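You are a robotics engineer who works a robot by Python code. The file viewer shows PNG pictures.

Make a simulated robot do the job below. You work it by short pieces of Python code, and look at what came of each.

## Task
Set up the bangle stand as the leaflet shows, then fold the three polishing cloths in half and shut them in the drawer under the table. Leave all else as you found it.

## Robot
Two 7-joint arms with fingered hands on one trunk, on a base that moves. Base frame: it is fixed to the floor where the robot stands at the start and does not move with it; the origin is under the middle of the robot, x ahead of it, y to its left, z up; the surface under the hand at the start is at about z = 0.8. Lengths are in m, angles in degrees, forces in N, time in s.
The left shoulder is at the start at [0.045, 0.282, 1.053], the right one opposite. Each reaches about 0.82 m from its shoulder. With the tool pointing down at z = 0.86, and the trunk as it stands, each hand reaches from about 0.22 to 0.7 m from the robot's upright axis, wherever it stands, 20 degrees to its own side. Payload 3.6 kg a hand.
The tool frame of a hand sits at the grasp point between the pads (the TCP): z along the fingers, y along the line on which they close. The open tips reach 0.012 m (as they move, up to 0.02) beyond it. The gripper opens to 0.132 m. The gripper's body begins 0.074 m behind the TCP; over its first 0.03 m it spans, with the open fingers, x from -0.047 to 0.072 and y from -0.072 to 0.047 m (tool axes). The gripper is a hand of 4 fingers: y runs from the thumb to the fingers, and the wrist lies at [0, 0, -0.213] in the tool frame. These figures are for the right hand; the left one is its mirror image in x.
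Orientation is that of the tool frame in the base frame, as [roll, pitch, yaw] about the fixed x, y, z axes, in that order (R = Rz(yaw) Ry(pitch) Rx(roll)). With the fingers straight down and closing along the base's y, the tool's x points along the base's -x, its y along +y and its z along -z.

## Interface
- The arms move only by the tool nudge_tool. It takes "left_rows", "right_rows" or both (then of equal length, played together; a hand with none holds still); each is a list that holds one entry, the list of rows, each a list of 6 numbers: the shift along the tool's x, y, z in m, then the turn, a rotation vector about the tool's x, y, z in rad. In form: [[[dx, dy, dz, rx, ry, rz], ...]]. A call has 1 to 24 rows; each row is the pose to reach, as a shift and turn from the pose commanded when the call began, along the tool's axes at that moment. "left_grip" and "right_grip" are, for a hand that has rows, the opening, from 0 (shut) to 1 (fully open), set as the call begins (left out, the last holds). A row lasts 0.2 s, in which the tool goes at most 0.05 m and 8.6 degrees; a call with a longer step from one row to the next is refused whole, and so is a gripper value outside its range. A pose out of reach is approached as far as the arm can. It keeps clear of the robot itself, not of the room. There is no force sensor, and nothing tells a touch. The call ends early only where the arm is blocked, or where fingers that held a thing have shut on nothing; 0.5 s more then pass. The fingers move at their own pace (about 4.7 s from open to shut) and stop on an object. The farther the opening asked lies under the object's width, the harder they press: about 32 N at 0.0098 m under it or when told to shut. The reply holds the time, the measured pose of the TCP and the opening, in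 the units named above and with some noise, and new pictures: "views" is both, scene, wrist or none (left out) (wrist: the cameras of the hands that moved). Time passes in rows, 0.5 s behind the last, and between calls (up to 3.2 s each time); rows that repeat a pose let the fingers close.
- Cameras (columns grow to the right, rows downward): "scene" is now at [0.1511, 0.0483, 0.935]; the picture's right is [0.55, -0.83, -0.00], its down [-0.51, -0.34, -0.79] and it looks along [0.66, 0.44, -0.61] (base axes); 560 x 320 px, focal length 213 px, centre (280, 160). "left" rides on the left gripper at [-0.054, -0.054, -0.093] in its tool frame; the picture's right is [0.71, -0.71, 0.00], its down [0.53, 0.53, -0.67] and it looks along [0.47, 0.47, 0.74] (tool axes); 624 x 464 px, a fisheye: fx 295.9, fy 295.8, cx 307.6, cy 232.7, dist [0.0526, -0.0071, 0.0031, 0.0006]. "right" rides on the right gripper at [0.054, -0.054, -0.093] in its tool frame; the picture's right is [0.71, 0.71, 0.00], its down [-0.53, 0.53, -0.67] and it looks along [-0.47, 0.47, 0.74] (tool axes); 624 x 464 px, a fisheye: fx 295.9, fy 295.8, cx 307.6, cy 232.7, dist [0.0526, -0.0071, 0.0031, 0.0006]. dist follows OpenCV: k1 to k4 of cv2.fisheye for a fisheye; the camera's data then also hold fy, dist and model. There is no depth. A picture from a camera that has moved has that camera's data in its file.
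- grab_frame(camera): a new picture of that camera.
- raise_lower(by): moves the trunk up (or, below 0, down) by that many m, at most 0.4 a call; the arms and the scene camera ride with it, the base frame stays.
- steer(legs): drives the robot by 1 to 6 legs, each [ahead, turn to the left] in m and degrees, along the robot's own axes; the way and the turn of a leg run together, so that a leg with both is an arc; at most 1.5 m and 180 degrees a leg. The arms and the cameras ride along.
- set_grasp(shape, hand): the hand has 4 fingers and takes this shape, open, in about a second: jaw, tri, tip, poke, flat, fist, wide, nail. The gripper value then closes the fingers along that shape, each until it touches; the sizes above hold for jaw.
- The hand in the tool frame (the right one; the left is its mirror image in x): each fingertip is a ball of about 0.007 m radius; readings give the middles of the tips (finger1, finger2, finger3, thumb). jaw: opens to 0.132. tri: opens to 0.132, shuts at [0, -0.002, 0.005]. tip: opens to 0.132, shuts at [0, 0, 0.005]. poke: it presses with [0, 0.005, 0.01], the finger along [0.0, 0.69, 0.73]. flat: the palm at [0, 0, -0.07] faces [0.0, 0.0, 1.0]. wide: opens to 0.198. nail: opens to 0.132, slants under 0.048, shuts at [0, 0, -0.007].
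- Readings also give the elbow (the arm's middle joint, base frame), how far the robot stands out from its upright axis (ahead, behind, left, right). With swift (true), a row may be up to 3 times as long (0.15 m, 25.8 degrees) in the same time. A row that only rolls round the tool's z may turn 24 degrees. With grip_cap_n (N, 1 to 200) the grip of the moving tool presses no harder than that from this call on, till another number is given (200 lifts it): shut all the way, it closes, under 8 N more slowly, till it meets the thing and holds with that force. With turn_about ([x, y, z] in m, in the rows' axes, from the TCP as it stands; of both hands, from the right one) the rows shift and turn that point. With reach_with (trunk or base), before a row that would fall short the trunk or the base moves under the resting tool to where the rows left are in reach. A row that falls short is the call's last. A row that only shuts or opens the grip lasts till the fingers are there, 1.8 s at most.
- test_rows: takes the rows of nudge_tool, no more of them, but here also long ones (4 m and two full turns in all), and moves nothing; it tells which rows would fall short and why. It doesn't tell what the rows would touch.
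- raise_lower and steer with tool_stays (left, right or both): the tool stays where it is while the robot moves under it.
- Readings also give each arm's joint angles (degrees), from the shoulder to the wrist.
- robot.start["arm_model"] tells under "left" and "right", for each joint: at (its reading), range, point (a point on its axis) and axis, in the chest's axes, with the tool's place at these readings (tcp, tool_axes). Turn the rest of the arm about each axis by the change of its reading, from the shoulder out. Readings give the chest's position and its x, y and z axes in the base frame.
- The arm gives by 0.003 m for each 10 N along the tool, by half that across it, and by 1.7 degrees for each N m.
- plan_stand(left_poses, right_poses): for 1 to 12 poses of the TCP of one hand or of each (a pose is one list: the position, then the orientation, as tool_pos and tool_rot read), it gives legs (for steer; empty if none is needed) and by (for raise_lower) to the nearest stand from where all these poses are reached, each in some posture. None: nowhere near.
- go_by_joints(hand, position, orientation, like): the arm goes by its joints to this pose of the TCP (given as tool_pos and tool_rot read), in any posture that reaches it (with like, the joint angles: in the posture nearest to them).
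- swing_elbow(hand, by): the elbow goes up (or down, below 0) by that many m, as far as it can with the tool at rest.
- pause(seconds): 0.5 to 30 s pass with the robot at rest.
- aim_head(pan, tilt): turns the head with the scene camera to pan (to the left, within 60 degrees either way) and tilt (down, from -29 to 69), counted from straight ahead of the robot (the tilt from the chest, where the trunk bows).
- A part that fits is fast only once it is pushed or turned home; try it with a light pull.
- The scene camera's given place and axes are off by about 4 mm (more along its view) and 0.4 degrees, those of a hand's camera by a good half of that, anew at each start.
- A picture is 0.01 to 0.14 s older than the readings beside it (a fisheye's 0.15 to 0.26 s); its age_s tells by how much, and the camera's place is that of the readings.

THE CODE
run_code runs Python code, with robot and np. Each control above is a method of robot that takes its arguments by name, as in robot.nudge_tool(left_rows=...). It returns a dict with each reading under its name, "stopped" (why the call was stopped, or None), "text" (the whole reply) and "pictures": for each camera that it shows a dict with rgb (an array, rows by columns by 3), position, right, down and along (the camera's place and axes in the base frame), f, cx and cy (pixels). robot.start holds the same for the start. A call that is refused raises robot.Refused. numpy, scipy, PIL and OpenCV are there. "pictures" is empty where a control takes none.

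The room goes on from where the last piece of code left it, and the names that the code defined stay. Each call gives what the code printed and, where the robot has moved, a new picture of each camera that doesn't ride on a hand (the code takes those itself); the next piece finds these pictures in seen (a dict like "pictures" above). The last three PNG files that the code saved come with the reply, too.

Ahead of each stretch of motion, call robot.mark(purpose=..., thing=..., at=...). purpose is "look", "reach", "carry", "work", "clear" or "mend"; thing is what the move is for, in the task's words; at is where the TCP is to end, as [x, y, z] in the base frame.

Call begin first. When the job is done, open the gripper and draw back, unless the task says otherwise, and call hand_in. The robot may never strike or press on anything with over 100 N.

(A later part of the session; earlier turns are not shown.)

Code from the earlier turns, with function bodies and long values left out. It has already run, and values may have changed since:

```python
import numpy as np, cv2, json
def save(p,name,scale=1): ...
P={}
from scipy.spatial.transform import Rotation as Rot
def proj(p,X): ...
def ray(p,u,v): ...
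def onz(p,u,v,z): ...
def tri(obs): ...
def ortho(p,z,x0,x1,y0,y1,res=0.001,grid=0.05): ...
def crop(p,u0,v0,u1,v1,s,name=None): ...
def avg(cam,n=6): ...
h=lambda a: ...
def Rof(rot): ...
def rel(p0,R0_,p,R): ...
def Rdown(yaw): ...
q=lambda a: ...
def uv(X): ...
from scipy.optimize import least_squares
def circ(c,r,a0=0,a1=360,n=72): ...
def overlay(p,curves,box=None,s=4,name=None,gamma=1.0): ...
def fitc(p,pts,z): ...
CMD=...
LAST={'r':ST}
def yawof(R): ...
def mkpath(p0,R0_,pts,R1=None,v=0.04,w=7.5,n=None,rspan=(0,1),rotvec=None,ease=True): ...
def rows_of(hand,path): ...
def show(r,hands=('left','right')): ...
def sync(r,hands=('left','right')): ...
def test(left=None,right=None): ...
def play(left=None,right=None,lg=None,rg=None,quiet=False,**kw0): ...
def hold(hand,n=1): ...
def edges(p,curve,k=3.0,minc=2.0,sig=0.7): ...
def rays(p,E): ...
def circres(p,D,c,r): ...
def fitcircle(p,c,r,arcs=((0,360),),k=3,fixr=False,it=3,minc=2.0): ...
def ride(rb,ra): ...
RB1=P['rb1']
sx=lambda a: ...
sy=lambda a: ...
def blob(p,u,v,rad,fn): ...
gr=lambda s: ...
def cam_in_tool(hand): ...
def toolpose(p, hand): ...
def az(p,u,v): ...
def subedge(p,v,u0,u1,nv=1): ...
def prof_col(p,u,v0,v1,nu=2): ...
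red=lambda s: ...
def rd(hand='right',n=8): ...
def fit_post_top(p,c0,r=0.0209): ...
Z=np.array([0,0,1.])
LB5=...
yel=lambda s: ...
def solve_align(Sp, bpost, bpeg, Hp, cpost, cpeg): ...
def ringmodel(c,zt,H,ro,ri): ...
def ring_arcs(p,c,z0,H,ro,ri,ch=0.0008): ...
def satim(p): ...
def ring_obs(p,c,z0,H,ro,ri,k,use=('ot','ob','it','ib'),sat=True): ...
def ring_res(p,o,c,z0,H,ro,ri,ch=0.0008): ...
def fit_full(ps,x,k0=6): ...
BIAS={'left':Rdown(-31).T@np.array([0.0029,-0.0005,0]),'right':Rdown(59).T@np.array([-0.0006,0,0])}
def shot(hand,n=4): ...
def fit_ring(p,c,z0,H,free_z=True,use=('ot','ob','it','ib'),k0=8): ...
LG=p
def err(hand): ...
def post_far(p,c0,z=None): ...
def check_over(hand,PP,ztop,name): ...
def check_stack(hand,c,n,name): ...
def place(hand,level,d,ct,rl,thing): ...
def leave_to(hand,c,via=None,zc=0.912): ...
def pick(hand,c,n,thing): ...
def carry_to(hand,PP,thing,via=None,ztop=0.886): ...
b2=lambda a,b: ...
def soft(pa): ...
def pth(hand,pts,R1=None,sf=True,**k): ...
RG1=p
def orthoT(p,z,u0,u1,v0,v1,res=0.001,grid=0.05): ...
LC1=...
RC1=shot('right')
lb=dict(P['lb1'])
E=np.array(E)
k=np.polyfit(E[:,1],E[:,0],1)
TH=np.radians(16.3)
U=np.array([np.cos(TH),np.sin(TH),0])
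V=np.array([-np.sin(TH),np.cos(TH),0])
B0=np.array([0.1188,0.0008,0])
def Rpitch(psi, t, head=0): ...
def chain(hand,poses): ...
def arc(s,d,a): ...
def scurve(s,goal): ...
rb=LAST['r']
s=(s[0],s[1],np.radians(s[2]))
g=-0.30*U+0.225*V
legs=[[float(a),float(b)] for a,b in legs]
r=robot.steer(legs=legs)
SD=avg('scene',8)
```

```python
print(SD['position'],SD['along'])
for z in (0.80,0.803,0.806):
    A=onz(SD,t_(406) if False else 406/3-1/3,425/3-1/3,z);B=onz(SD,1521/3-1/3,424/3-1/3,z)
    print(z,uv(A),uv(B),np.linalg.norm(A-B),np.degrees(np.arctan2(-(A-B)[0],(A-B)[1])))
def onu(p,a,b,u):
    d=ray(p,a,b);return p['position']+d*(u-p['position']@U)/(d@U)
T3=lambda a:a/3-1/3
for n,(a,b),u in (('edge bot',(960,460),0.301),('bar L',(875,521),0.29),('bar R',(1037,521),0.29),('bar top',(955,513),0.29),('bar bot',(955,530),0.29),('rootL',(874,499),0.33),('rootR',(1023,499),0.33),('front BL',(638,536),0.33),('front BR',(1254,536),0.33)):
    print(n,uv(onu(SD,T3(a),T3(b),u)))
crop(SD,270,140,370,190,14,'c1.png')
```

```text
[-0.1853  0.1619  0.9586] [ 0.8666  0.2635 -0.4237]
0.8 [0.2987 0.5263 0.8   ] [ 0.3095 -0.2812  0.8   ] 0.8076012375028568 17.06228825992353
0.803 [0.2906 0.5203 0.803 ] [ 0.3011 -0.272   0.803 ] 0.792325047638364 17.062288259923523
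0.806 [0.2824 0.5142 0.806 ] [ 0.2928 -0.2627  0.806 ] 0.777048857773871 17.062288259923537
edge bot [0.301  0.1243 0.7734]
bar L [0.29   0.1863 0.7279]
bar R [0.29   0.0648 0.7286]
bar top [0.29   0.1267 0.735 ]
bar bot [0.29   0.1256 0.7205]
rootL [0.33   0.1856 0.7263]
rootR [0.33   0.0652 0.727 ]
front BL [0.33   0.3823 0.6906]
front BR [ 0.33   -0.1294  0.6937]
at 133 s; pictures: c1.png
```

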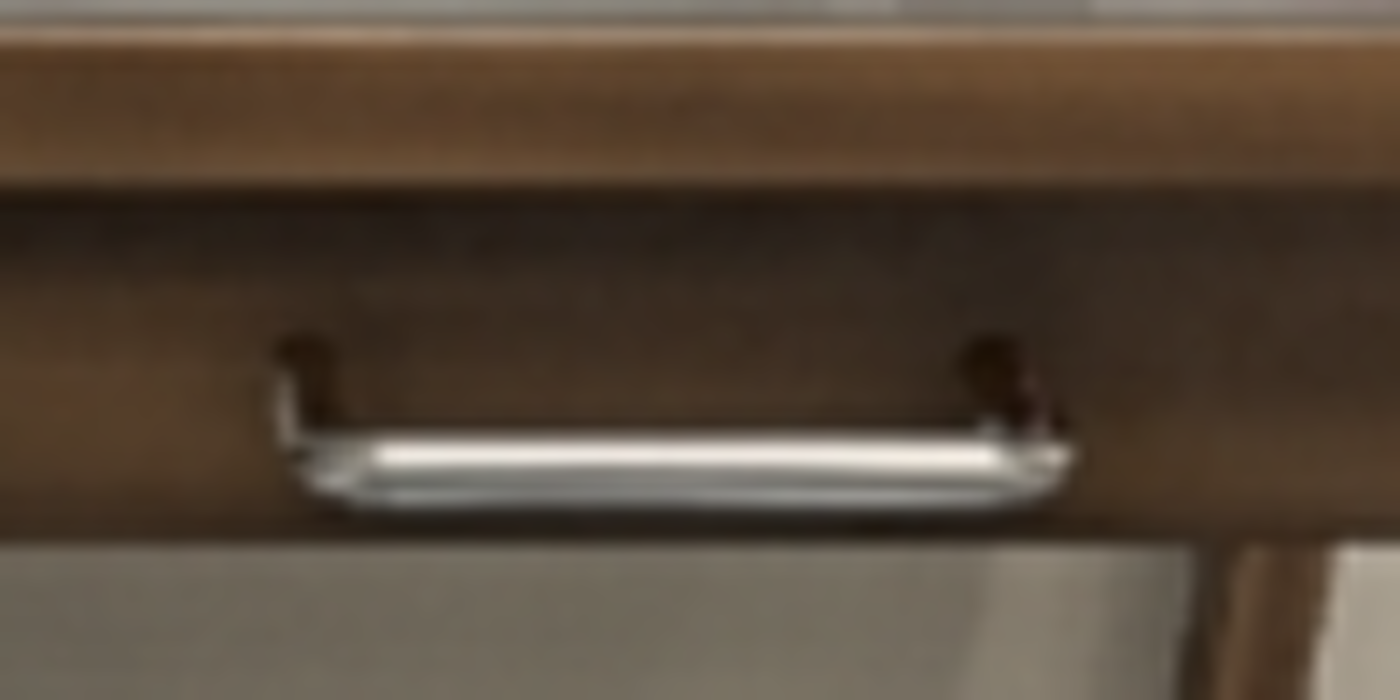

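```python
TH=np.radians(16.8);U=np.array([np.cos(TH),np.sin(TH),0]);V=np.array([-np.sin(TH),np.cos(TH),0]);HD=16.8
def W(u,v,z): return u*U+v*V+z*Z
bar=uv(W(0,0,0)+0.28*np.array([np.cos(np.radians(16.3)),np.sin(np.radians(16.3)),0])+0.124*np.array([-np.sin(np.radians(16.3)),np.cos(np.radians(16.3)),0])+[0,0,0.731]);print(bar)
RH=Rpitch(90,77,HD);zt=RH[:,2]
pre=W(*bar)-0.07*zt
robot.mark(purpose="reach",thing="drawer handle",at=np.round(pre,3).tolist())
r=robot.set_grasp(shape='tip',hand='right');print(r['right_fingertips'],r['right_grip_width']);LAST['r']=r
p_=uv(CMD['right'][0]);print(p_)
pr=pth('right',[W(0.135,0.10,0.83),pre],RH,v=0.03,rspan=(0,0.92))
print(len(pr))
if test(right=pr):
    r=play(right=pr,rg=0.042,grip_cap_n=200);print(r['right_fingertips'])
    RD1=shot('right');SD1=avg('scene',6);save(RD1,'c1.png',2);save(SD1,'c2.png',3)
```

```text
[0.2811 0.1216 0.731 ]
[[0.0921, -0.0001, -0.0062], [0.0006, 0.072, 0.0061], [-0.0919, -0.0001, -0.0061], [0.0003, -0.0724, 0.006]] 0.131
[0.0809 0.0681 0.9503]
16
right [0.1665, 0.1776, 0.7485] [-103.3, 0.0, -73.0] err mm [-2.1 -0.3  1.8] deg [-0.1  0.3  0.2] grip 0.0421 q [79.2, 23.5, -114.3, 104.6, -5.9, -97.1, -49.7]
  t 137.6 stopped None
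[[0.0928, 0.0002, -0.0062], [0.0003, 0.0282, 0.0062], [-0.094, -0.0003, -0.0077], [0.0002, -0.0275, 0.0047]]
at 138 s; pictures: scene, c1.png, c2.png
```

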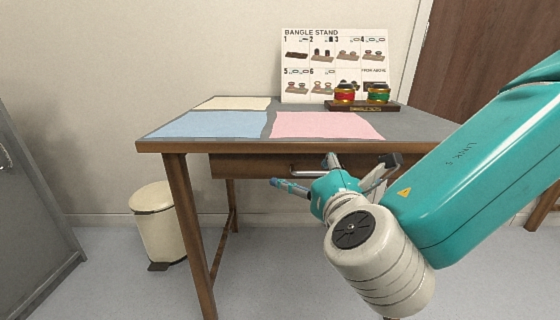

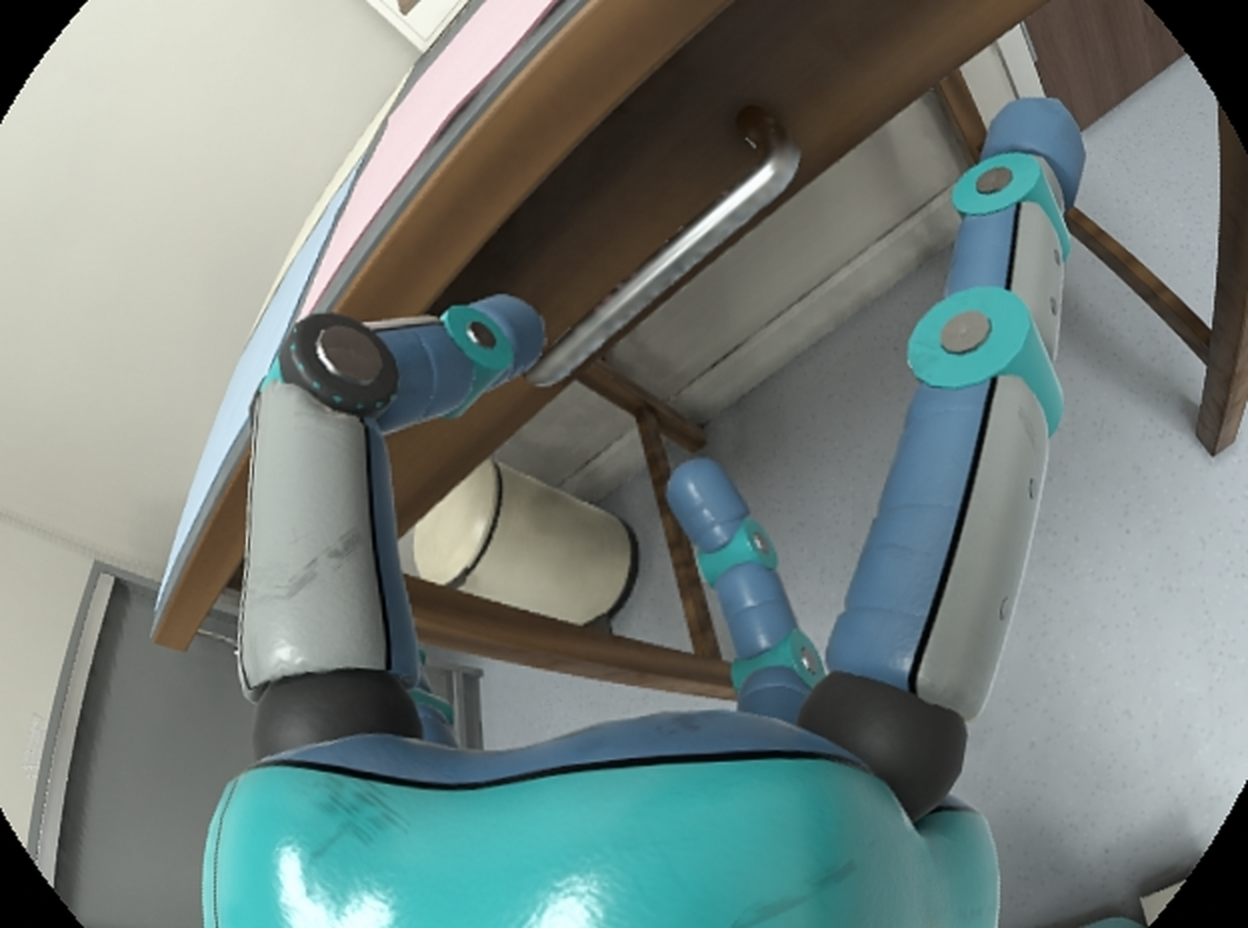

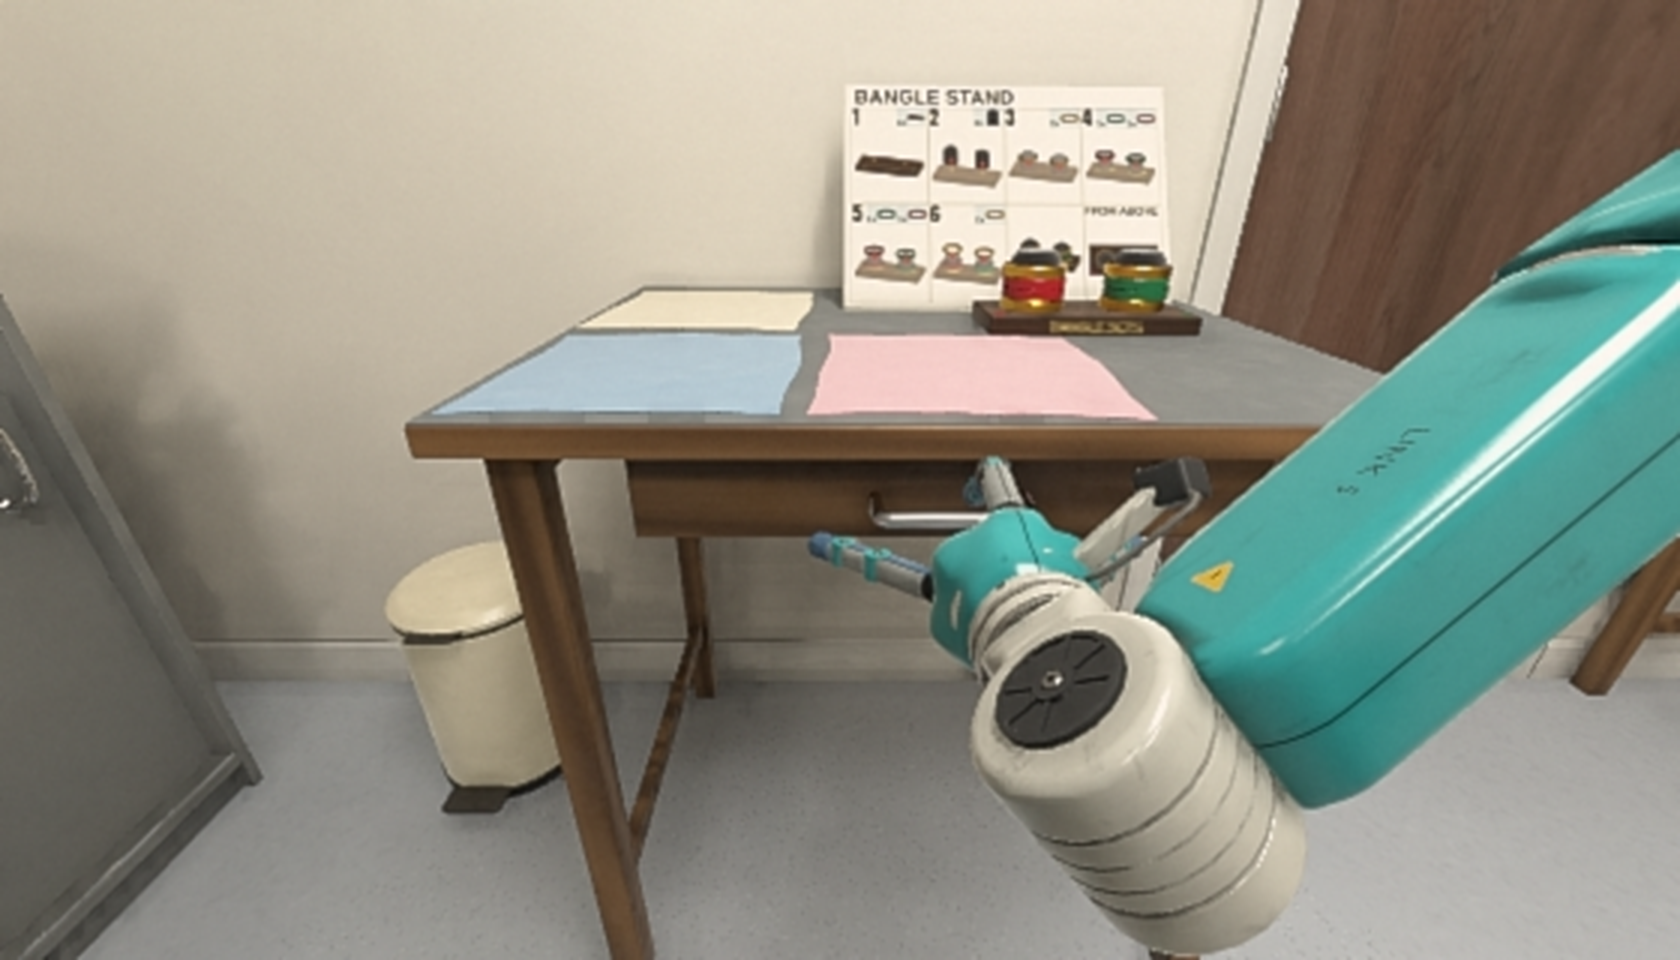

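```python
for n,o in dict(L=[(RD1,h(538),h(376)),(SD,T3(879),T3(521))],R=[(RD1,h(783),h(160)),(SD,T3(1031),T3(521))],root=[(RD1,h(752),h(122)),(SD,T3(1023),T3(499))],corner=[(RD1,h(151),h(634)),(SD,T3(406),T3(425))]).items():
    X,e=tri(o);print(n,uv(X),e)
for u_ in (0.275,0.28,0.285,0.29,0.295):
    a=uv(onu(RD1,h(538),h(376),u_));b=uv(onu(RD1,h(783),h(160),u_));m=uv(onu(RD1,h(660),h(268),u_));print(u_,a,b,m,a[1]-b[1])
# table edge top line and direction
for u_ in (0.285,0.29,0.295):
    print(u_,[uv(onu(RD1,h(a),h(b),u_))[1:].round(4).tolist() for a,b in ((151,634),(352,278),(590,3))],[uv(onu(RD1,h(a),h(b),u_))[1:].round(4).tolist() for a,b in ((186,650),(440,300),(730,2))])
print(uv(RD1['tcp']))
```

```text
L [0.3052 0.1792 0.7157] [[-4.2, -3.5], [0.2, 1.8]]
R [0.3026 0.0611 0.7178] [[-4.9, -3.5], [0.5, 1.6]]
root [0.3374 0.0589 0.718 ] [[-5.0, -4.7], [0.2, 2.0]]
corner [0.2993 0.5221 0.7979] [[-1.8, -1.5], [-0.1, 1.6]]
0.275 [0.275  0.1605 0.7301] [0.275  0.0613 0.7311] [0.275  0.1073 0.7299] 0.0991568387985326
0.28 [0.28   0.1637 0.7269] [0.28   0.0611 0.7279] [0.28   0.1087 0.7266] 0.10263390177527944
0.285 [0.285  0.167  0.7237] [0.285  0.0609 0.7247] [0.285  0.1101 0.7234] 0.10611096475202625
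0.29 [0.29   0.1702 0.7205] [0.29   0.0606 0.7215] [0.29   0.1114 0.7202] 0.10958802772877312
0.295 [0.295  0.1734 0.7173] [0.295  0.0604 0.7183] [0.295  0.1128 0.717 ] 0.1130650907055199
0.285 [[0.4867, 0.7969], [0.1695, 0.7946], [0.0697, 0.7934]] [[0.4985, 0.7698], [0.1608, 0.7685], [0.045, 0.7702]]
0.29 [[0.5005, 0.7961], [0.1728, 0.7937], [0.0697, 0.7924]] [[0.5126, 0.7681], [0.1639, 0.7668], [0.0443, 0.7685]]
0.295 [[0.5142, 0.7953], [0.1761, 0.7928], [0.0698, 0.7915]] [[0.5267, 0.7664], [0.1669, 0.765], [0.0435, 0.7668]]
[0.2107 0.1226 0.7489]
at 138 s; pictures: none, as the robot has not moved
```

```python
bar=np.array([0.293,0.119,0.718]);ER=np.array([-0.002,-0.0003,0.0018])
tg=W(*bar)-0.022*zt-ER
robot.mark(purpose="reach",thing="drawer handle",at=np.round(tg,3).tolist())
r=play(right=pth('right',[tg],v=0.02))
RD2=shot('right');
def barline(p,b,k=7):
    out=[]
    c=np.array([W(b[0],v,b[2]) for v in np.linspace(b[1]-0.03,b[1]+0.01,14)])
    d=W(*b)-p['position'];d-=V*(d@V);d/=np.linalg.norm(d);n=np.cross(V,d)
    return [c+n*0.006,c-n*0.006]
overlay(RD2,barline(RD2,bar),None,2,'c1.png');overlay(RD1,barline(RD1,bar),(230,20,430,220),4,'c2.png')
```

```text
right [0.2249, 0.1924, 0.7225] [-103.3, 0.1, -73.0] err mm [-2.7 -0.3  1.4] deg [0.  0.3 0.2] grip 0.0421 q [78.3, 21.7, -114.9, 89.6, -5.9, -84.3, -47.8]
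  t 139.3 stopped None
at 139 s; pictures: scene, c1.png, c2.png
```

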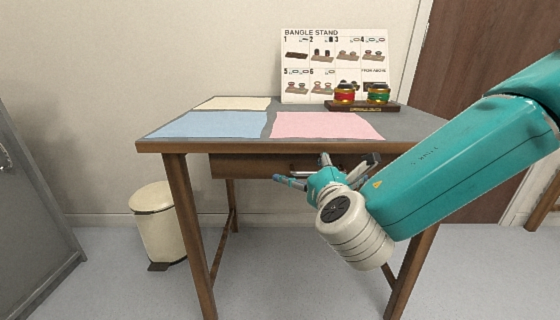

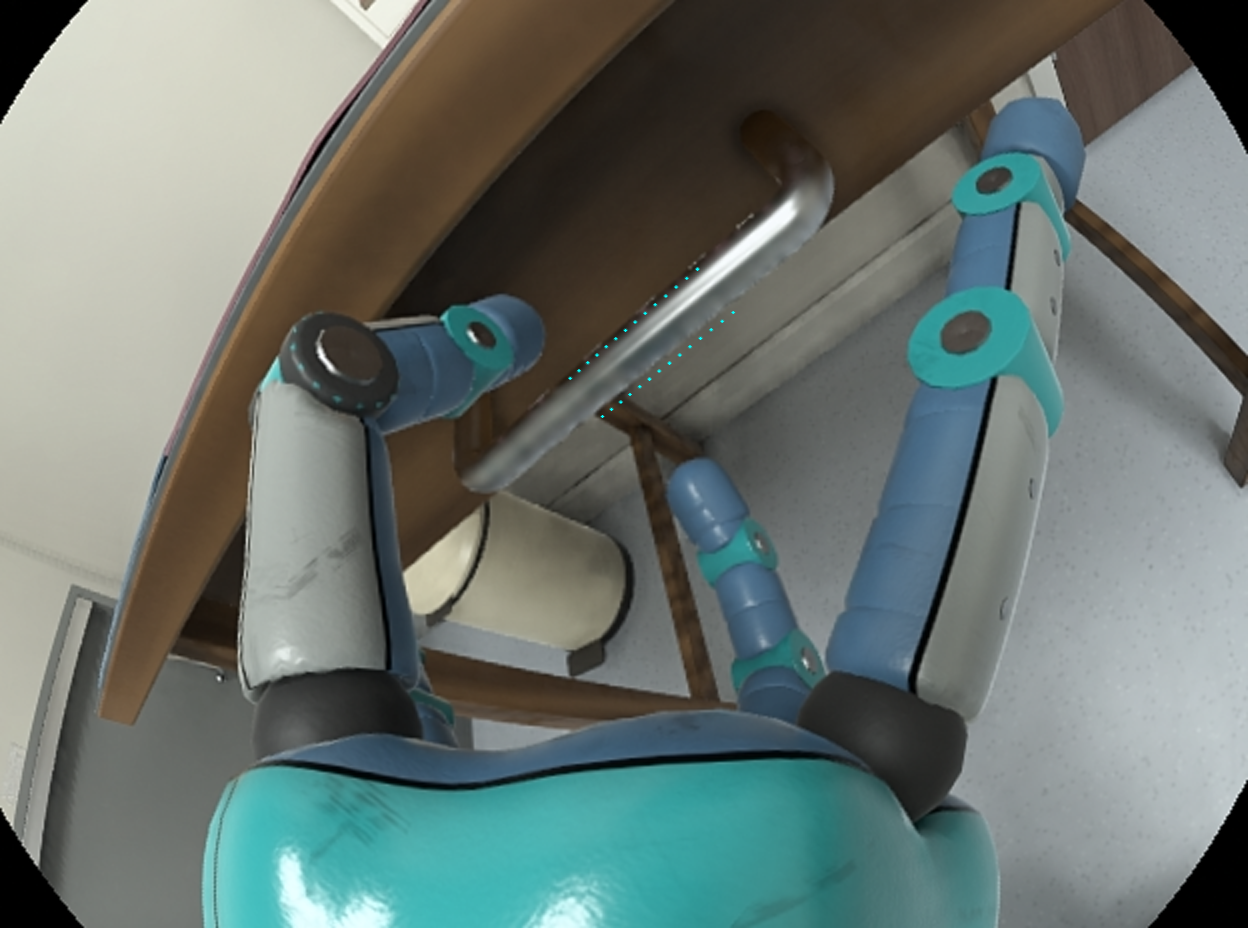

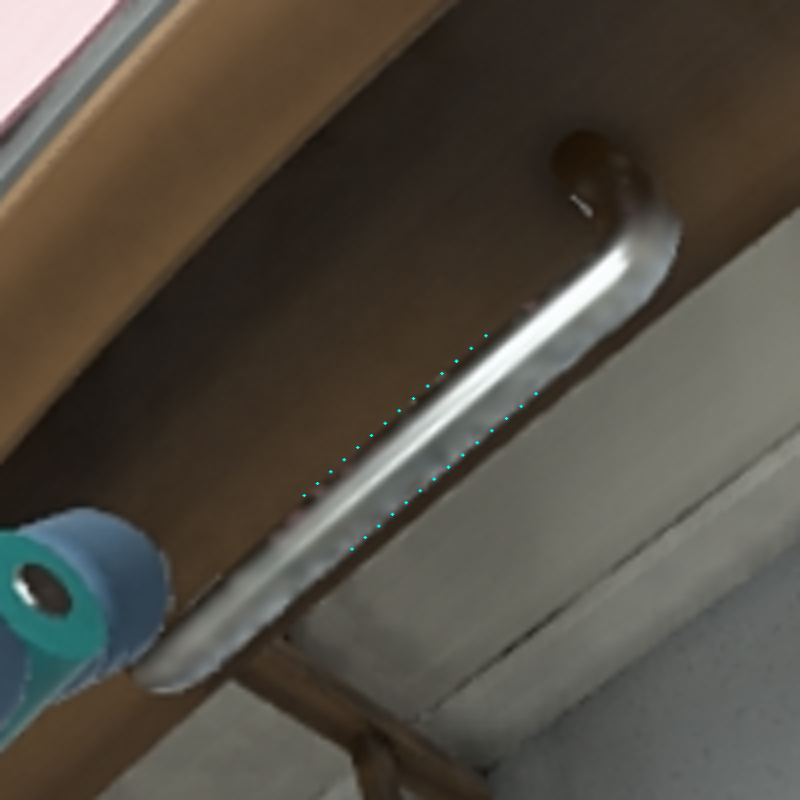

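```python
for n,o in dict(L=[(RD1,230+165/4,20+668/4),(RD2,h(482),h(474))],R=[(RD1,230+652/4,20+240/4),(RD2,h(806),h(192))],root=[(RD1,230+582/4,20+160/4),(RD2,h(764),h(133))],corner=[(RD1,h(151),h(634)),(RD2,h(101),h(716))],cb=[(RD1,h(186),h(650)),(RD2,h(134),h(724))]).items():
    X,e=tri(o);print(n,uv(X),e)
for u_ in (0.29,0.295,0.30,0.305):
    a=uv(onu(RD2,h(482),h(474),u_));b=uv(onu(RD2,h(806),h(192),u_));a1=uv(onu(RD1,230+165/4,20+668/4,u_));b1=uv(onu(RD1,230+652/4,20+240/4,u_));print(u_,a[1:],b[1:],a[1]-b[1],'|',a1[1:],b1[1:],a1[1]-b1[1])
print(uv(RD2['tcp']),uv(RD2['position']))
```

```text
L [0.3024 0.1764 0.7128] [[-1.2, -0.8], [1.6, 1.0]]
R [0.3395 0.0583 0.689 ] [[-1.0, 0.6], [1.4, -0.8]]
root [0.3629 0.0569 0.6996] [[-0.0, -0.0], [0.0, 0.0]]
corner [0.2859 0.4912 0.7947] [[1.3, 0.9], [-1.4, -1.0]]
cb [0.2887 0.5081 0.7693] [[-0.4, -0.3], [0.4, 0.3]]
0.29 [0.1638 0.7233] [0.0613 0.7252] 0.10240370892243209 | [0.1686 0.7195] [0.0599 0.7206] 0.10869642008922509
0.295 [0.1688 0.7196] [0.0611 0.7216] 0.10766358064260612 | [0.1718 0.7163] [0.0596 0.7174] 0.11214519369917238
0.3 [0.1738 0.7158] [0.0609 0.7179] 0.11292345236278024 | [0.175 0.713] [0.0594 0.7142] 0.11559396730911967
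0.305 [0.1789 0.7121] [0.0607 0.7143] 0.11818332408295433 | [0.1782 0.7098] [0.0591 0.711 ] 0.11904274091906704
[0.2709 0.1201 0.7232] [0.1927 0.0656 0.7961]
at 139 s; pictures: none, as the robot has not moved
```

```python
def intool(p,a,b,xx):
    o=p['tR'].T@(p['position']-p['tcp']);d=p['tR'].T@ray(p,a,b);return o+d*(xx-o[0])/d[0]
kn=intool(RD2,h(350),h(352),0.010);dj=intool(RD2,h(479),h(334),0.008);print(kn,dj)
bar=np.array([0.301,0.119,0.7155])
for t in (77,85,90):
    R=Rpitch(90,t,HD);tc=W(*bar)-0.002*R[:,2]
    print(t,uv(tc+R@(kn*[0,1,1]+[0,0.004,0])),uv(tc+R@(dj*[0,1,1]+[0,0.006,0])))
RH=Rpitch(90,88,HD);zt=RH[:,2];tg=W(*bar)-0.002*zt-ER
print(test(right=pth('right',[tg],RH)+[(tg-U*d,RH) for d in np.linspace(0.03,0.26,8)]))
```

```text
[ 0.01   -0.0514 -0.038 ] [ 0.008  -0.0366 -0.0135]
77 [0.2727 0.119  0.7707] [0.2928 0.119  0.7488]
85 [0.2653 0.119  0.7662] [0.2882 0.119  0.7473]
90 [0.261  0.119  0.7629] [0.2855 0.119  0.7461]
True
at 139 s; pictures: scene
```

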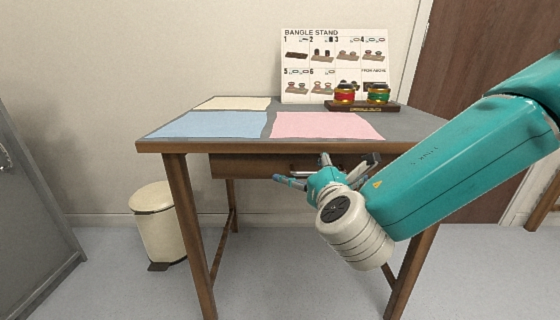

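```python
RH=Rpitch(90,85,HD);zt=RH[:,2];tg=W(*bar)-0.002*zt-ER
robot.mark(purpose="reach",thing="drawer handle",at=np.round(tg,3).tolist())
r=play(right=pth('right',[tg],RH,v=0.012,w=4),rg=0.030)
RD3=shot('right');print(uv(RD3['tcp']))
overlay(RD3,barline(RD3,bar),None,2,'c1.png')
```

```text
right [0.2511, 0.201, 0.7149] [-95.3, 0.1, -73.0] err mm [-2.8  0.4  1. ] deg [0.  0.3 0.2] grip 0.0304 q [74.9, 17.2, -116.7, 77.1, -13.0, -83.2, -43.9]
  t 140.8 stopped None
[0.2982 0.1204 0.7151]
at 141 s; pictures: scene, c1.png
```

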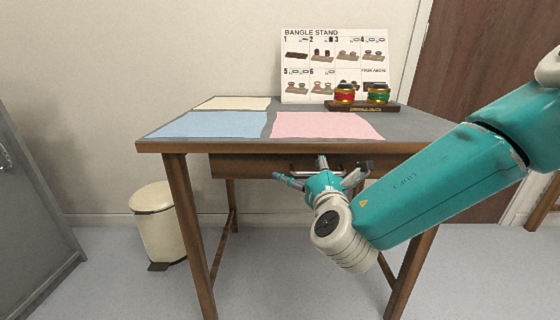

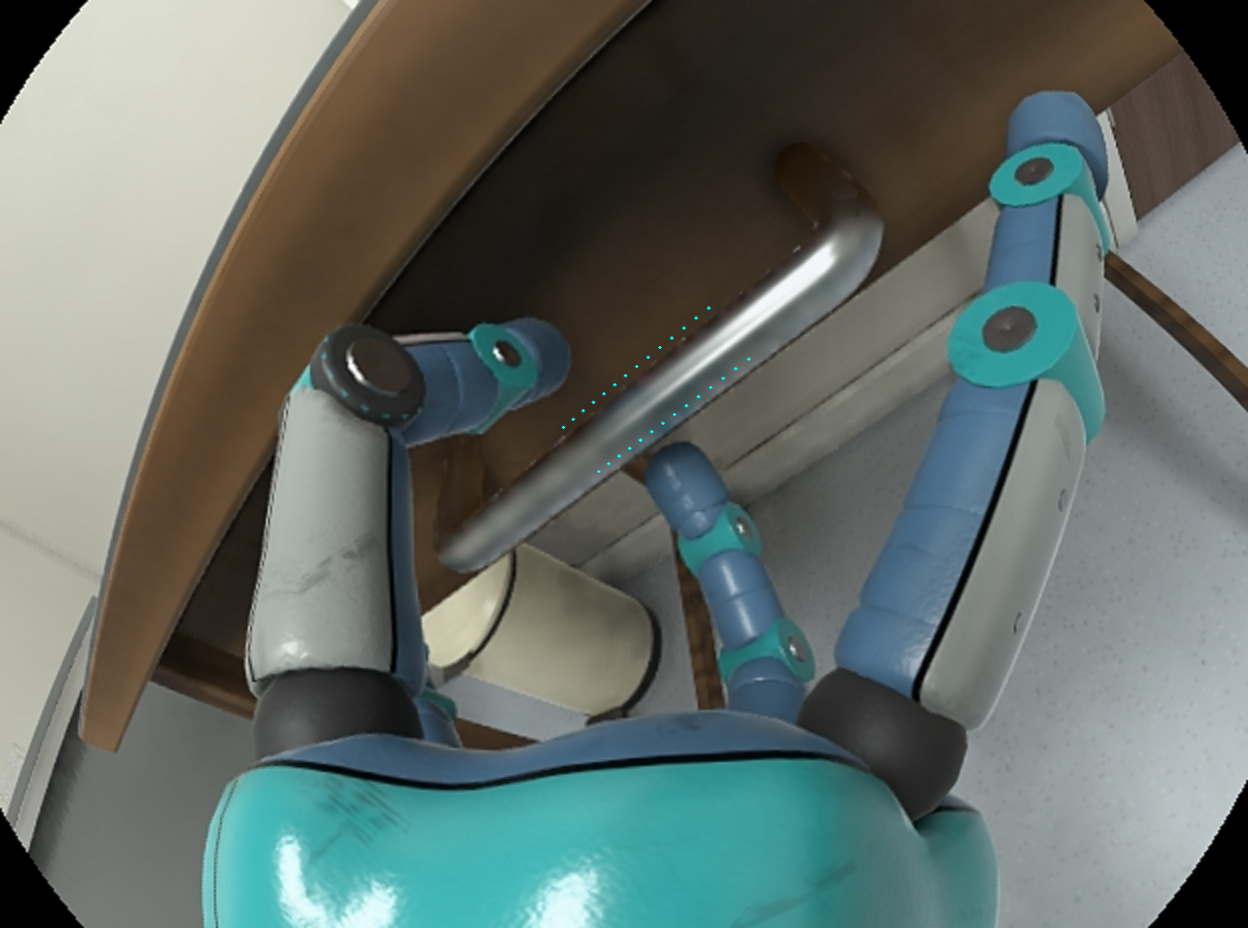

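```python
for u_ in (0.29,0.295,0.30,0.305):
    a=uv(onu(RD3,h(460),h(549),u_));b=uv(onu(RD3,h(853),h(226),u_));m=uv(onu(RD3,h(640),h(412),u_));w=np.linalg.norm(onu(RD3,h(620),h(392),u_)-onu(RD3,h(660),h(436),u_));print(u_,a[1:],b[1:],m[1:],a[1]-b[1])
for uu in (0.33,0.34,0.35): print(uv(onu(RD3,h(800),h(170),uu)))
print(uv(RD3['position']))
```

```text
0.29 [0.1626 0.7221] [0.0601 0.7245] [0.1076 0.7212] 0.10246777472866209
0.295 [0.1687 0.7187] [0.0598 0.7212] [0.1103 0.7177] 0.10891729638723542
0.3 [0.1748 0.7153] [0.0594 0.718 ] [0.1129 0.7143] 0.11536681804580882
0.305 [0.1809 0.7119] [0.0591 0.7147] [0.1155 0.7108] 0.12181633970438212
[0.33   0.0592 0.7176]
[0.34   0.0586 0.7127]
[0.35   0.0581 0.7078]
[0.2106 0.0658 0.7763]
at 141 s; pictures: none, as the robot has not moved
```

```python
r=play(right=hold('right',1),rg=0.0);print(r['right_fingertips'])
p_=CMD['right'][0].copy();HP0=np.array(r['right_tool_pos'])
if r['right_grip_width']>0.002:
    robot.mark(purpose="work",thing="pull the drawer open",at=np.round(p_-0.245*U,3).tolist())
    r=play(right=pth('right',[p_-0.06*U],v=0.015,sf=False));print(r['right_fingertips'],'err uv',uv(err('right')))
RD4=shot('right');save(RD4,'c1.png',1.5)
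```

```text
right [0.2565, 0.2014, 0.7163] [-95.1, 0.1, -73.1] err mm [2.6 0.8 2.4] deg [0.1 0.1 0.1] grip 0.0043 q [75.1, 17.2, -116.6, 76.3, -13.0, -82.6, -43.8]
  t 142.7 stopped None
[[0.09, 0.0002, -0.0024], [-0.0001, 0.002, 0.001], [-0.0886, -0.0002, -0.0038], [0.0004, -0.0024, 0.0015]]
right [0.2009, 0.1836, 0.7176] [-95.0, 0.1, -73.2] err mm [4.5 0.3 3.7] deg [ 0.1  0.  -0. ] grip 0.0008 q [74.5, 18.6, -118.2, 88.6, -13.9, -94.2, -44.7]
  t 144.6 stopped None
[[0.0809, 0.0004, 0.001], [0.0002, 0.0024, 0.0035], [-0.077, 0.0003, 0.0034], [0.0004, -0.0024, 0.0015]] err uv [ 0.0044 -0.001   0.0037]
at 145 s; pictures: scene, c1.png
```

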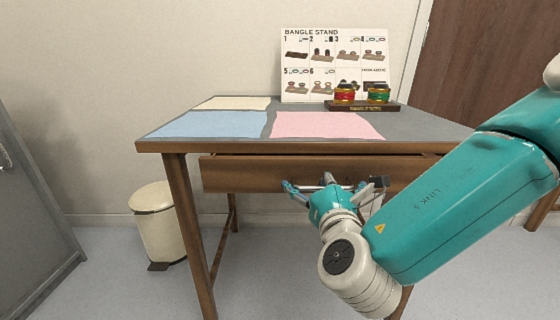

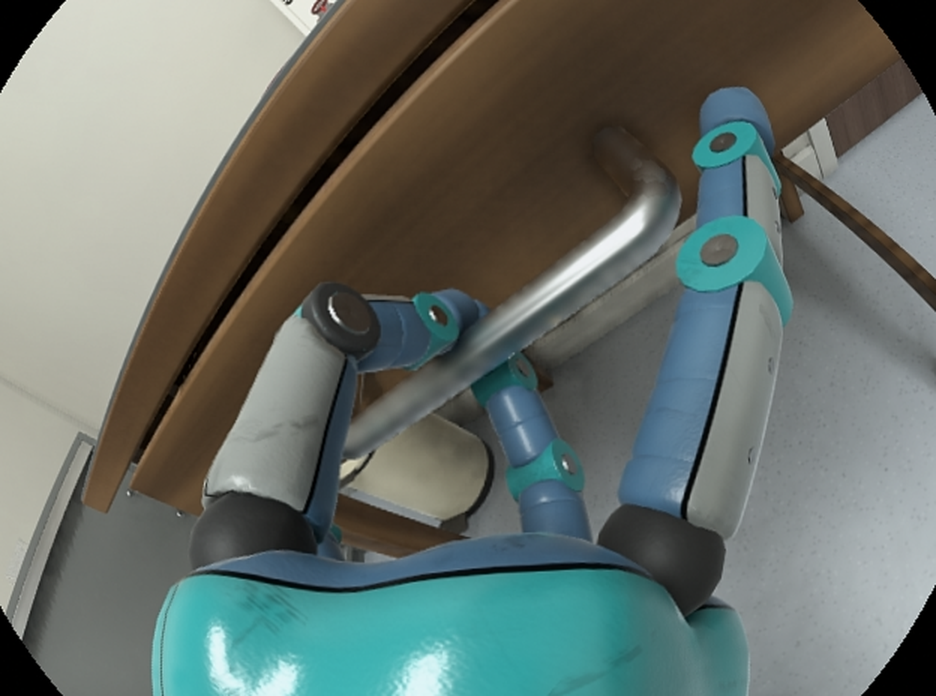

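```python
r=play(right=pth('right',[p_-0.18*U+[0,0,0.001]],v=0.025,sf=False));print(r['right_fingertips'],'err uv',uv(err('right')))
if uv(err('right'))[0]<0.009:
    r=play(right=pth('right',[p_-0.25*U+[0,0,0.001]],v=0.012));print(r['right_fingertips'],'err uv',uv(err('right')))
print('travel',uv(HP0-np.array(r['right_tool_pos'])))
RD5=shot('right');save(RD5,'c1.png',1.5);SD5=avg('scene',6);save(SD5,'c2.png',3)
```

```text
right [0.086, 0.1485, 0.7187] [-94.8, 0.0, -73.5] err mm [ 4.5 -0.1  3.8] deg [ 0.1 -0.2 -0.3] grip 0.0 q [64.0, 19.0, -116.2, 105.6, -25.7, -113.6, -54.9]
  t 146.7 stopped None
[[0.0747, -0.0002, 0.0042], [0.0008, 0.0042, 0.0056], [-0.0738, 0.0003, 0.0039], [0.0004, -0.0024, 0.0015]] err uv [ 0.0042 -0.0014  0.0038]
right [0.0187, 0.1287, 0.7193] [-94.8, 0.2, -73.3] err mm [4.2 0.3 4.4] deg [ 0.2 -0.1 -0.1] grip 0.0 q [44.6, 21.9, -106.4, 112.0, -49.0, -113.3, -74.2]
  t 148.8 stopped None
[[0.0747, -0.0002, 0.0042], [0.0008, 0.0042, 0.0056], [-0.0738, 0.0003, 0.0039], [0.0004, -0.0024, 0.0015]] err uv [ 0.0041 -0.0009  0.0044]
travel [ 0.2487  0.0009 -0.003 ]
at 149 s; pictures: scene, c1.png, c2.png
```

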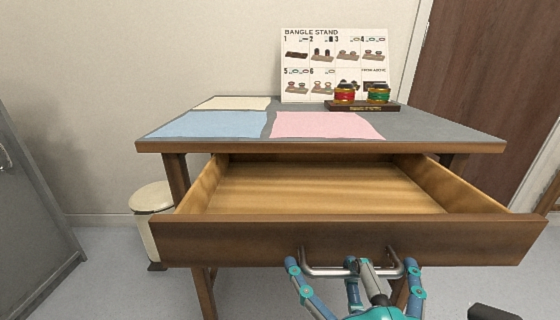

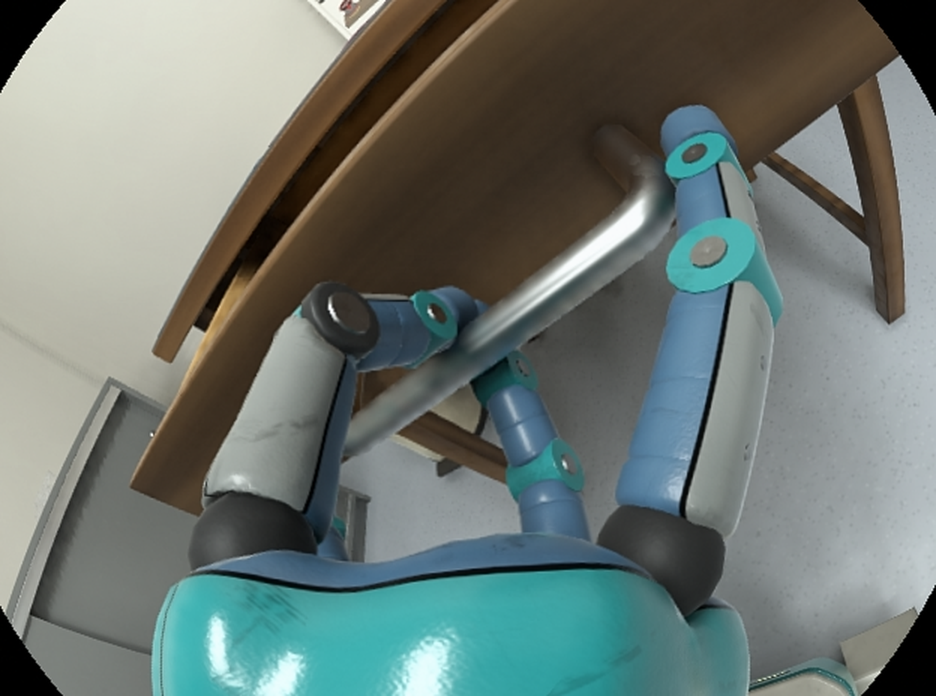

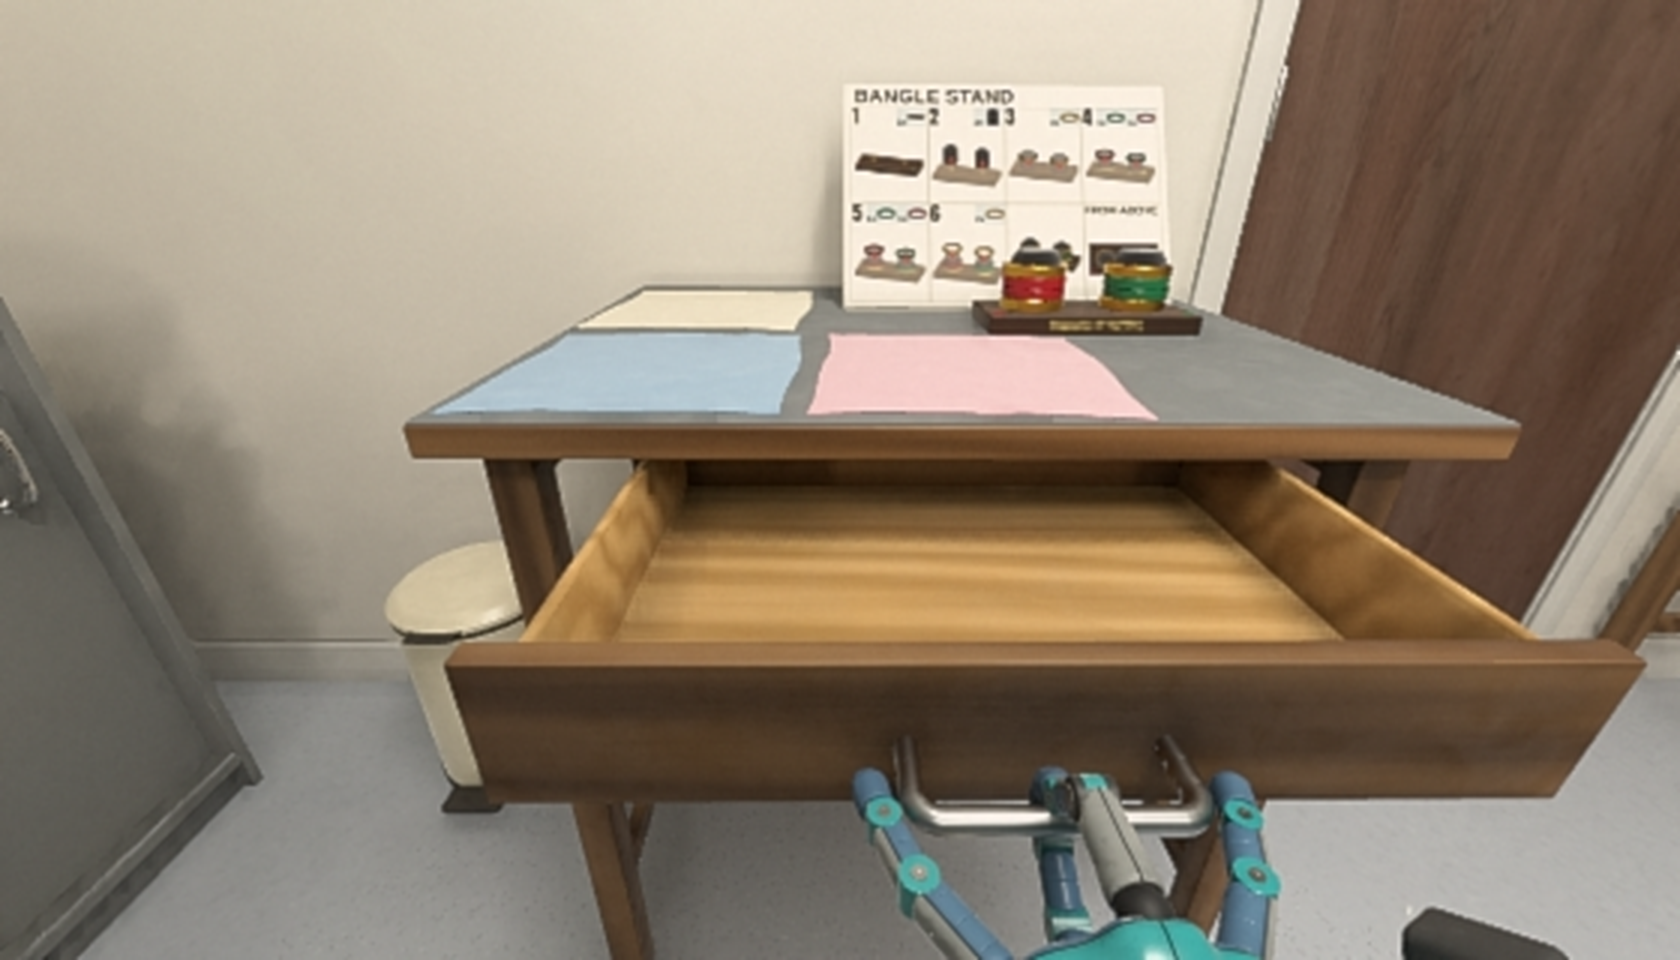

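```python
print(SD5['position'],uv(SD5['position']),r['robot x, y, heading'],uv([*r['robot x, y, heading'][:2],0]))
for u_ in (0.075,0.08,0.085):
    print(u_,[uv(onu(SD5,T3(a),T3(b),u_)).round(4).tolist() for a,b in ((447,665),(1646,662),(485,802),(1555,796),(905,748),(1168,745))])
for z in (0.765,0.77):
    print('top',z,[uv(onz(SD5,T3(a),T3(b),z)).round(3).tolist()[:2] for a,b in ((458,645),(1620,642),(535,640),(648,463),(1522,638),(1258,462))])
for z in (0.70,0.705,0.71):
    print('floor',z,[uv(onz(SD5,T3(a),T3(b),z)).round(3).tolist()[:2] for a,b in ((615,640),(686,487),(1180,487),(1342,638))])
for z in (0.803,0.806):
    print('cloth',z,[uv(onz(SD5,T3(a),T3(b),z)).round(3).tolist()[:2] for a,b in ((808,413),(1158,418),(1066,338),(829,334),(433,412),(780,413),(800,335),(570,334),(406,425),(1521,424))])
# earlier hand-camera measurement, old frame
def uv0(X,th=np.radians(16.3)): return np.array([X[0]*np.cos(th)+X[1]*np.sin(th),-X[0]*np.sin(th)+X[1]*np.cos(th)])
for n,p,(a,b) in (('pinkFL',LC1,(574,282)),('pinkNL',LC1,(1065,307)),('pinkFR',LB5,(795,148)),('pinkNR',LB5,(1219,231)),('blueFR',LC1,(581,343)),('blueNR',LC1,(1054,342)),('blueFL',LC1,(613,633)),('blueNL',lb,(762,654)),('yelNR',LC1,(521,358)),('yelNL',LC1,(566,639)),('yelFR',LC1,(122,384)),('yelFL',lb,(17,381))):
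    q_=dict(p)
    if p is LB5: q_['position']=q_['position']+Rdown(-31)@BIAS['left']
    print(n,uv0(onz(q_,h(a),h(b),0.8055)))
```

```text
[-0.1847  0.1617  0.9585] [-0.1301  0.2082  0.9585] [-0.3521, 0.1079, 16.8] [-0.3059  0.2051  0.    ]
0.075 [[0.075, 0.3702, 0.7789], [0.075, -0.1209, 0.7807], [0.075, 0.3739, 0.6976], [0.075, -0.121, 0.702], [0.075, 0.1801, 0.7322], [0.075, 0.0644, 0.7341]]
0.08 [[0.08, 0.3742, 0.7746], [0.08, -0.1289, 0.7764], [0.08, 0.3779, 0.6912], [0.08, -0.1291, 0.6957], [0.08, 0.1794, 0.7267], [0.08, 0.0609, 0.7286]]
0.085 [[0.085, 0.3781, 0.7702], [0.085, -0.1369, 0.7721], [0.085, 0.382, 0.6849], [0.085, -0.1371, 0.6895], [0.085, 0.1788, 0.7212], [0.085, 0.0574, 0.7232]]
top 0.765 [[0.104, 0.385], [0.107, -0.154], [0.108, 0.351], [0.315, 0.355], [0.11, -0.111], [0.317, -0.11]]
top 0.77 [[0.098, 0.381], [0.101, -0.144], [0.102, 0.348], [0.304, 0.352], [0.103, -0.103], [0.306, -0.102]]
floor 0.7 [[0.188, 0.349], [0.408, 0.354], [0.409, -0.109], [0.19, -0.105]]
floor 0.705 [[0.182, 0.347], [0.398, 0.351], [0.398, -0.103], [0.184, -0.099]]
floor 0.71 [[0.176, 0.344], [0.388, 0.348], [0.388, -0.097], [0.178, -0.093]]
cloth 0.803 [[0.321, 0.233], [0.31, -0.022], [0.574, -0.039], [0.594, 0.222], [0.323, 0.514], [0.321, 0.254], [0.589, 0.255], [0.594, 0.516], [0.295, 0.516], [0.297, -0.274]]
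cloth 0.806 [[0.312, 0.233], [0.302, -0.018], [0.56, -0.034], [0.58, 0.222], [0.315, 0.508], [0.312, 0.253], [0.575, 0.254], [0.58, 0.51], [0.287, 0.51], [0.289, -0.265]]
pinkFL [0.5645 0.2156]
pinkNL [0.3149 0.2226]
pinkFR [ 0.558  -0.0355]
pinkNR [ 0.3077 -0.0276]
blueFR [0.5637 0.2466]
blueNR [0.3134 0.2439]
blueFL [0.5597 0.493 ]
blueNL [0.3146 0.4883]
yelNR [0.5929 0.2533]
yelNL [0.5962 0.501 ]
yelFR [0.8425 0.247 ]
yelFL [0.847  0.4937]
at 149 s; pictures: none, as the robot has not moved
```

```python
p_=CMD['right'][0].copy();print(uv(p_))
def seq(hand,segs):
    p,R=CMD[hand];out=[]
    for pts,R1,kw in segs:
        pa=mkpath(p,R,pts,R1,**kw);out+=pa;p,R=pa[-1]
    return out
u0,v0,z0=uv(p_)
RR=Rdown(90+HD-4.5);RL=Rdown(-90+HD-4.5)
# poses that ride onto the pink cloth with an arc of 0.21 m and 4.5 degrees
s0=(-0.3521,0.1079,np.radians(16.8));s1=arc(s0,0.21,4.5)
def back(X):
    d=np.array(X[:2])-np.array(s1[:2]);a=s0[2]-s1[2];c,s_=np.cos(a),np.sin(a)
    return np.array([s0[0]+c*d[0]-s_*d[1],s0[1]+s_*d[0]+c*d[1],X[2]])
hL=back(W(0.40,0.215,0.90));hR=back(W(0.40,-0.015,0.90));print(uv(hL),uv(hR),uv([*s1[:2],0]))
for bk in (0.032,0.04):
    pr=pth('right',[W(u0-bk*0.7,v0,z0),W(u0-bk,v0-0.012,z0+0.025),W(u0-0.02,v0-0.07,0.83),hR],RR,v=0.03,rspan=(0.12,0.95))
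    print(bk,len(pr),test(right=pr))
```

```text
[0.051  0.1187 0.7149]
[0.1888 0.1678 0.9   ] [ 0.1708 -0.0615  0.9   ] [-0.0961  0.2133  0.    ]
right hand would fall short: row 5, 6, 7, 8, 9, 10, 11, 12, 13, 14, 15, 16, 17, 18 (row 5: the arm would meet the robot's body; short by 0.011 m and 3.0 degrees; another posture of the arm reaches the last pose; with reach_with the robot looks for a place from which the rows are in reach)
right fingertips at the last pose, as now bent (base frame): [[0.196, -0.083, 0.898], [0.176, -0.01, 0.897], [0.164, 0.064, 0.898], [0.182, -0.009, 0.9]]
0.032 18 False
right hand would fall short: row 5, 6, 7, 8, 9, 10, 11, 12, 13, 14, 15, 16, 17, 18 (row 5: the arm would meet the robot's body; short by 0.008 m and 2.0 degrees; another posture of the arm reaches the last pose; with reach_with the robot looks for a place from which the rows are in reach)
right fingertips at the last pose, as now bent (base frame): [[0.196, -0.083, 0.898], [0.176, -0.01, 0.897], [0.164, 0.064, 0.898], [0.182, -0.009, 0.9]]
0.04 18 False
at 149 s; pictures: scene
```

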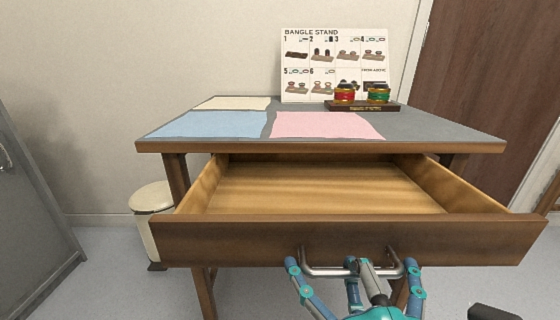

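```python
def hand_pts(op=0.04,side=1):
    t=op/2+0.007
    pts=[(0,t,0.005,0.008),(0,-t,0.005,0.008),(0,t+0.01,-0.0135,0.01),(0,-t-0.01,-0.0135,0.01),(0,t+0.025,-0.038,0.011),(0,-t-0.025,-0.038,0.011),
         (0.093,0,-0.006,0.01),(-0.093,0,-0.006,0.01),(0.07,0,-0.04,0.011),(-0.07,0,-0.04,0.011),(0,0,-0.095,0.05),(side*0.062,-0.062,-0.105,0.028),(0,0,-0.213,0.05)]
    return np.array(pts)
def boxd(X,lo,hi): return np.linalg.norm(np.maximum(np.maximum(np.array(lo)-X,X-np.array(hi)),0),axis=-1)
BOX={'bar':([0.044,0.055,0.709],[0.082,0.185,0.724]),'front':([0.082,-0.135,0.68],[0.10,0.38,0.768]),'table':([0.292,-0.27,0.768],[0.9,0.515,0.80]),
     'sideL':([0.10,0.347,0.68],[0.4,0.36,0.765]),'sideR':([0.10,-0.116,0.68],[0.4,-0.103,0.765])}
def clear(pa,op=0.04,side=1,skip=0,names=None):
    hp=hand_pts(op,side);out={}
    for nm,(lo,hi) in BOX.items():
        if names and nm not in names: continue
        m=[(boxd(np.array([uv(p+R@a[:3]) for a in hp]),lo,hi)-hp[:,3]).min() for p,R in pa[skip:]]
        out[nm]=(round(min(m),3),int(np.argmin(m))+skip)
    return out
for dv,rs in ((0.06,0.1),(0.1,0.15),(0.1,0.25),(0.14,0.25)):
    pr=pth('right',[W(u0-0.03,v0-0.003,z0),W(u0-0.04,v0-dv*0.5,z0+0.01),W(u0-0.035,v0-dv,z0+0.05),W(u0+0.0,v0-0.15,0.84),hR],RR,v=0.03,rspan=(rs,0.97))
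    print(dv,rs,len(pr),clear(pr,skip=2),test(right=pr))
```

```text
right hand would fall short: row 5, 6, 7, 8, 9, 10, 11, 12, 13, 14, 15, 16, 17 (row 5: the arm would meet the robot's body; short by 0.008 m and 2.0 degrees; another posture of the arm reaches the last pose; with reach_with the robot looks for a place from which the rows are in reach)
right fingertips at the last pose, as now bent (base frame): [[0.196, -0.083, 0.898], [0.176, -0.01, 0.897], [0.164, 0.064, 0.898], [0.182, -0.009, 0.9]]
0.06 0.1 17 {'bar': (np.float64(0.022), 2), 'front': (np.float64(0.046), 4), 'table': (np.float64(0.126), 16), 'sideL': (np.float64(0.17), 2), 'sideR': (np.float64(0.083), 7)} False
right hand would fall short: row 6, 7, 8, 9, 10, 11, 12, 13, 14, 15, 16, 17, 18 (row 6: the arm would meet the robot's body; short by 0.007 m and 2.0 degrees; another posture of the arm reaches the last pose; with reach_with the robot looks for a place from which the rows are in reach)
right fingertips at the last pose, as now bent (base frame): [[0.196, -0.083, 0.898], [0.176, -0.01, 0.897], [0.164, 0.064, 0.898], [0.182, -0.009, 0.9]]
0.1 0.15 18 {'bar': (np.float64(0.02), 2), 'front': (np.float64(0.044), 6), 'table': (np.float64(0.126), 17), 'sideL': (np.float64(0.168), 2), 'sideR': (np.float64(0.079), 7)} False
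right hand would fall short: row 8, 9, 10, 11, 12, 13, 14, 15, 16, 17, 18, 19, 20 (row 8: the arm would meet the robot's body; short by 0.019 m and 6.0 degrees; another posture of the arm reaches the last pose; with reach_with the robot looks for a place from which the rows are in reach)
right fingertips at the last pose, as now bent (base frame): [[0.196, -0.083, 0.898], [0.176, -0.01, 0.897], [0.164, 0.064, 0.898], [0.182, -0.009, 0.9]]
0.1 0.25 20 {'bar': (np.float64(0.018), 2), 'front': (np.float64(0.048), 7), 'table': (np.float64(0.126), 19), 'sideL': (np.float64(0.162), 2), 'sideR': (np.float64(0.078), 8)} False
right hand would fall short: row 8, 9, 10, 11, 12, 13, 14, 15, 16, 17, 18, 19, 20 (row 8: joint 4 at its end (1 is at the shoulder); short by 0.008 m and 2.0 degrees; another posture of the arm reaches the last pose; with reach_with the robot looks for a place from which the rows are in reach)
right fingertips at the last pose, as now bent (base frame): [[0.196, -0.083, 0.898], [0.176, -0.01, 0.897], [0.164, 0.064, 0.898], [0.182, -0.009, 0.9]]
0.14 0.25 20 {'bar': (np.float64(0.018), 2), 'front': (np.float64(0.043), 8), 'table': (np.float64(0.126), 19), 'sideL': (np.float64(0.165), 2), 'sideR': (np.float64(0.076), 9)} False
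at 149 s; pictures: scene
```

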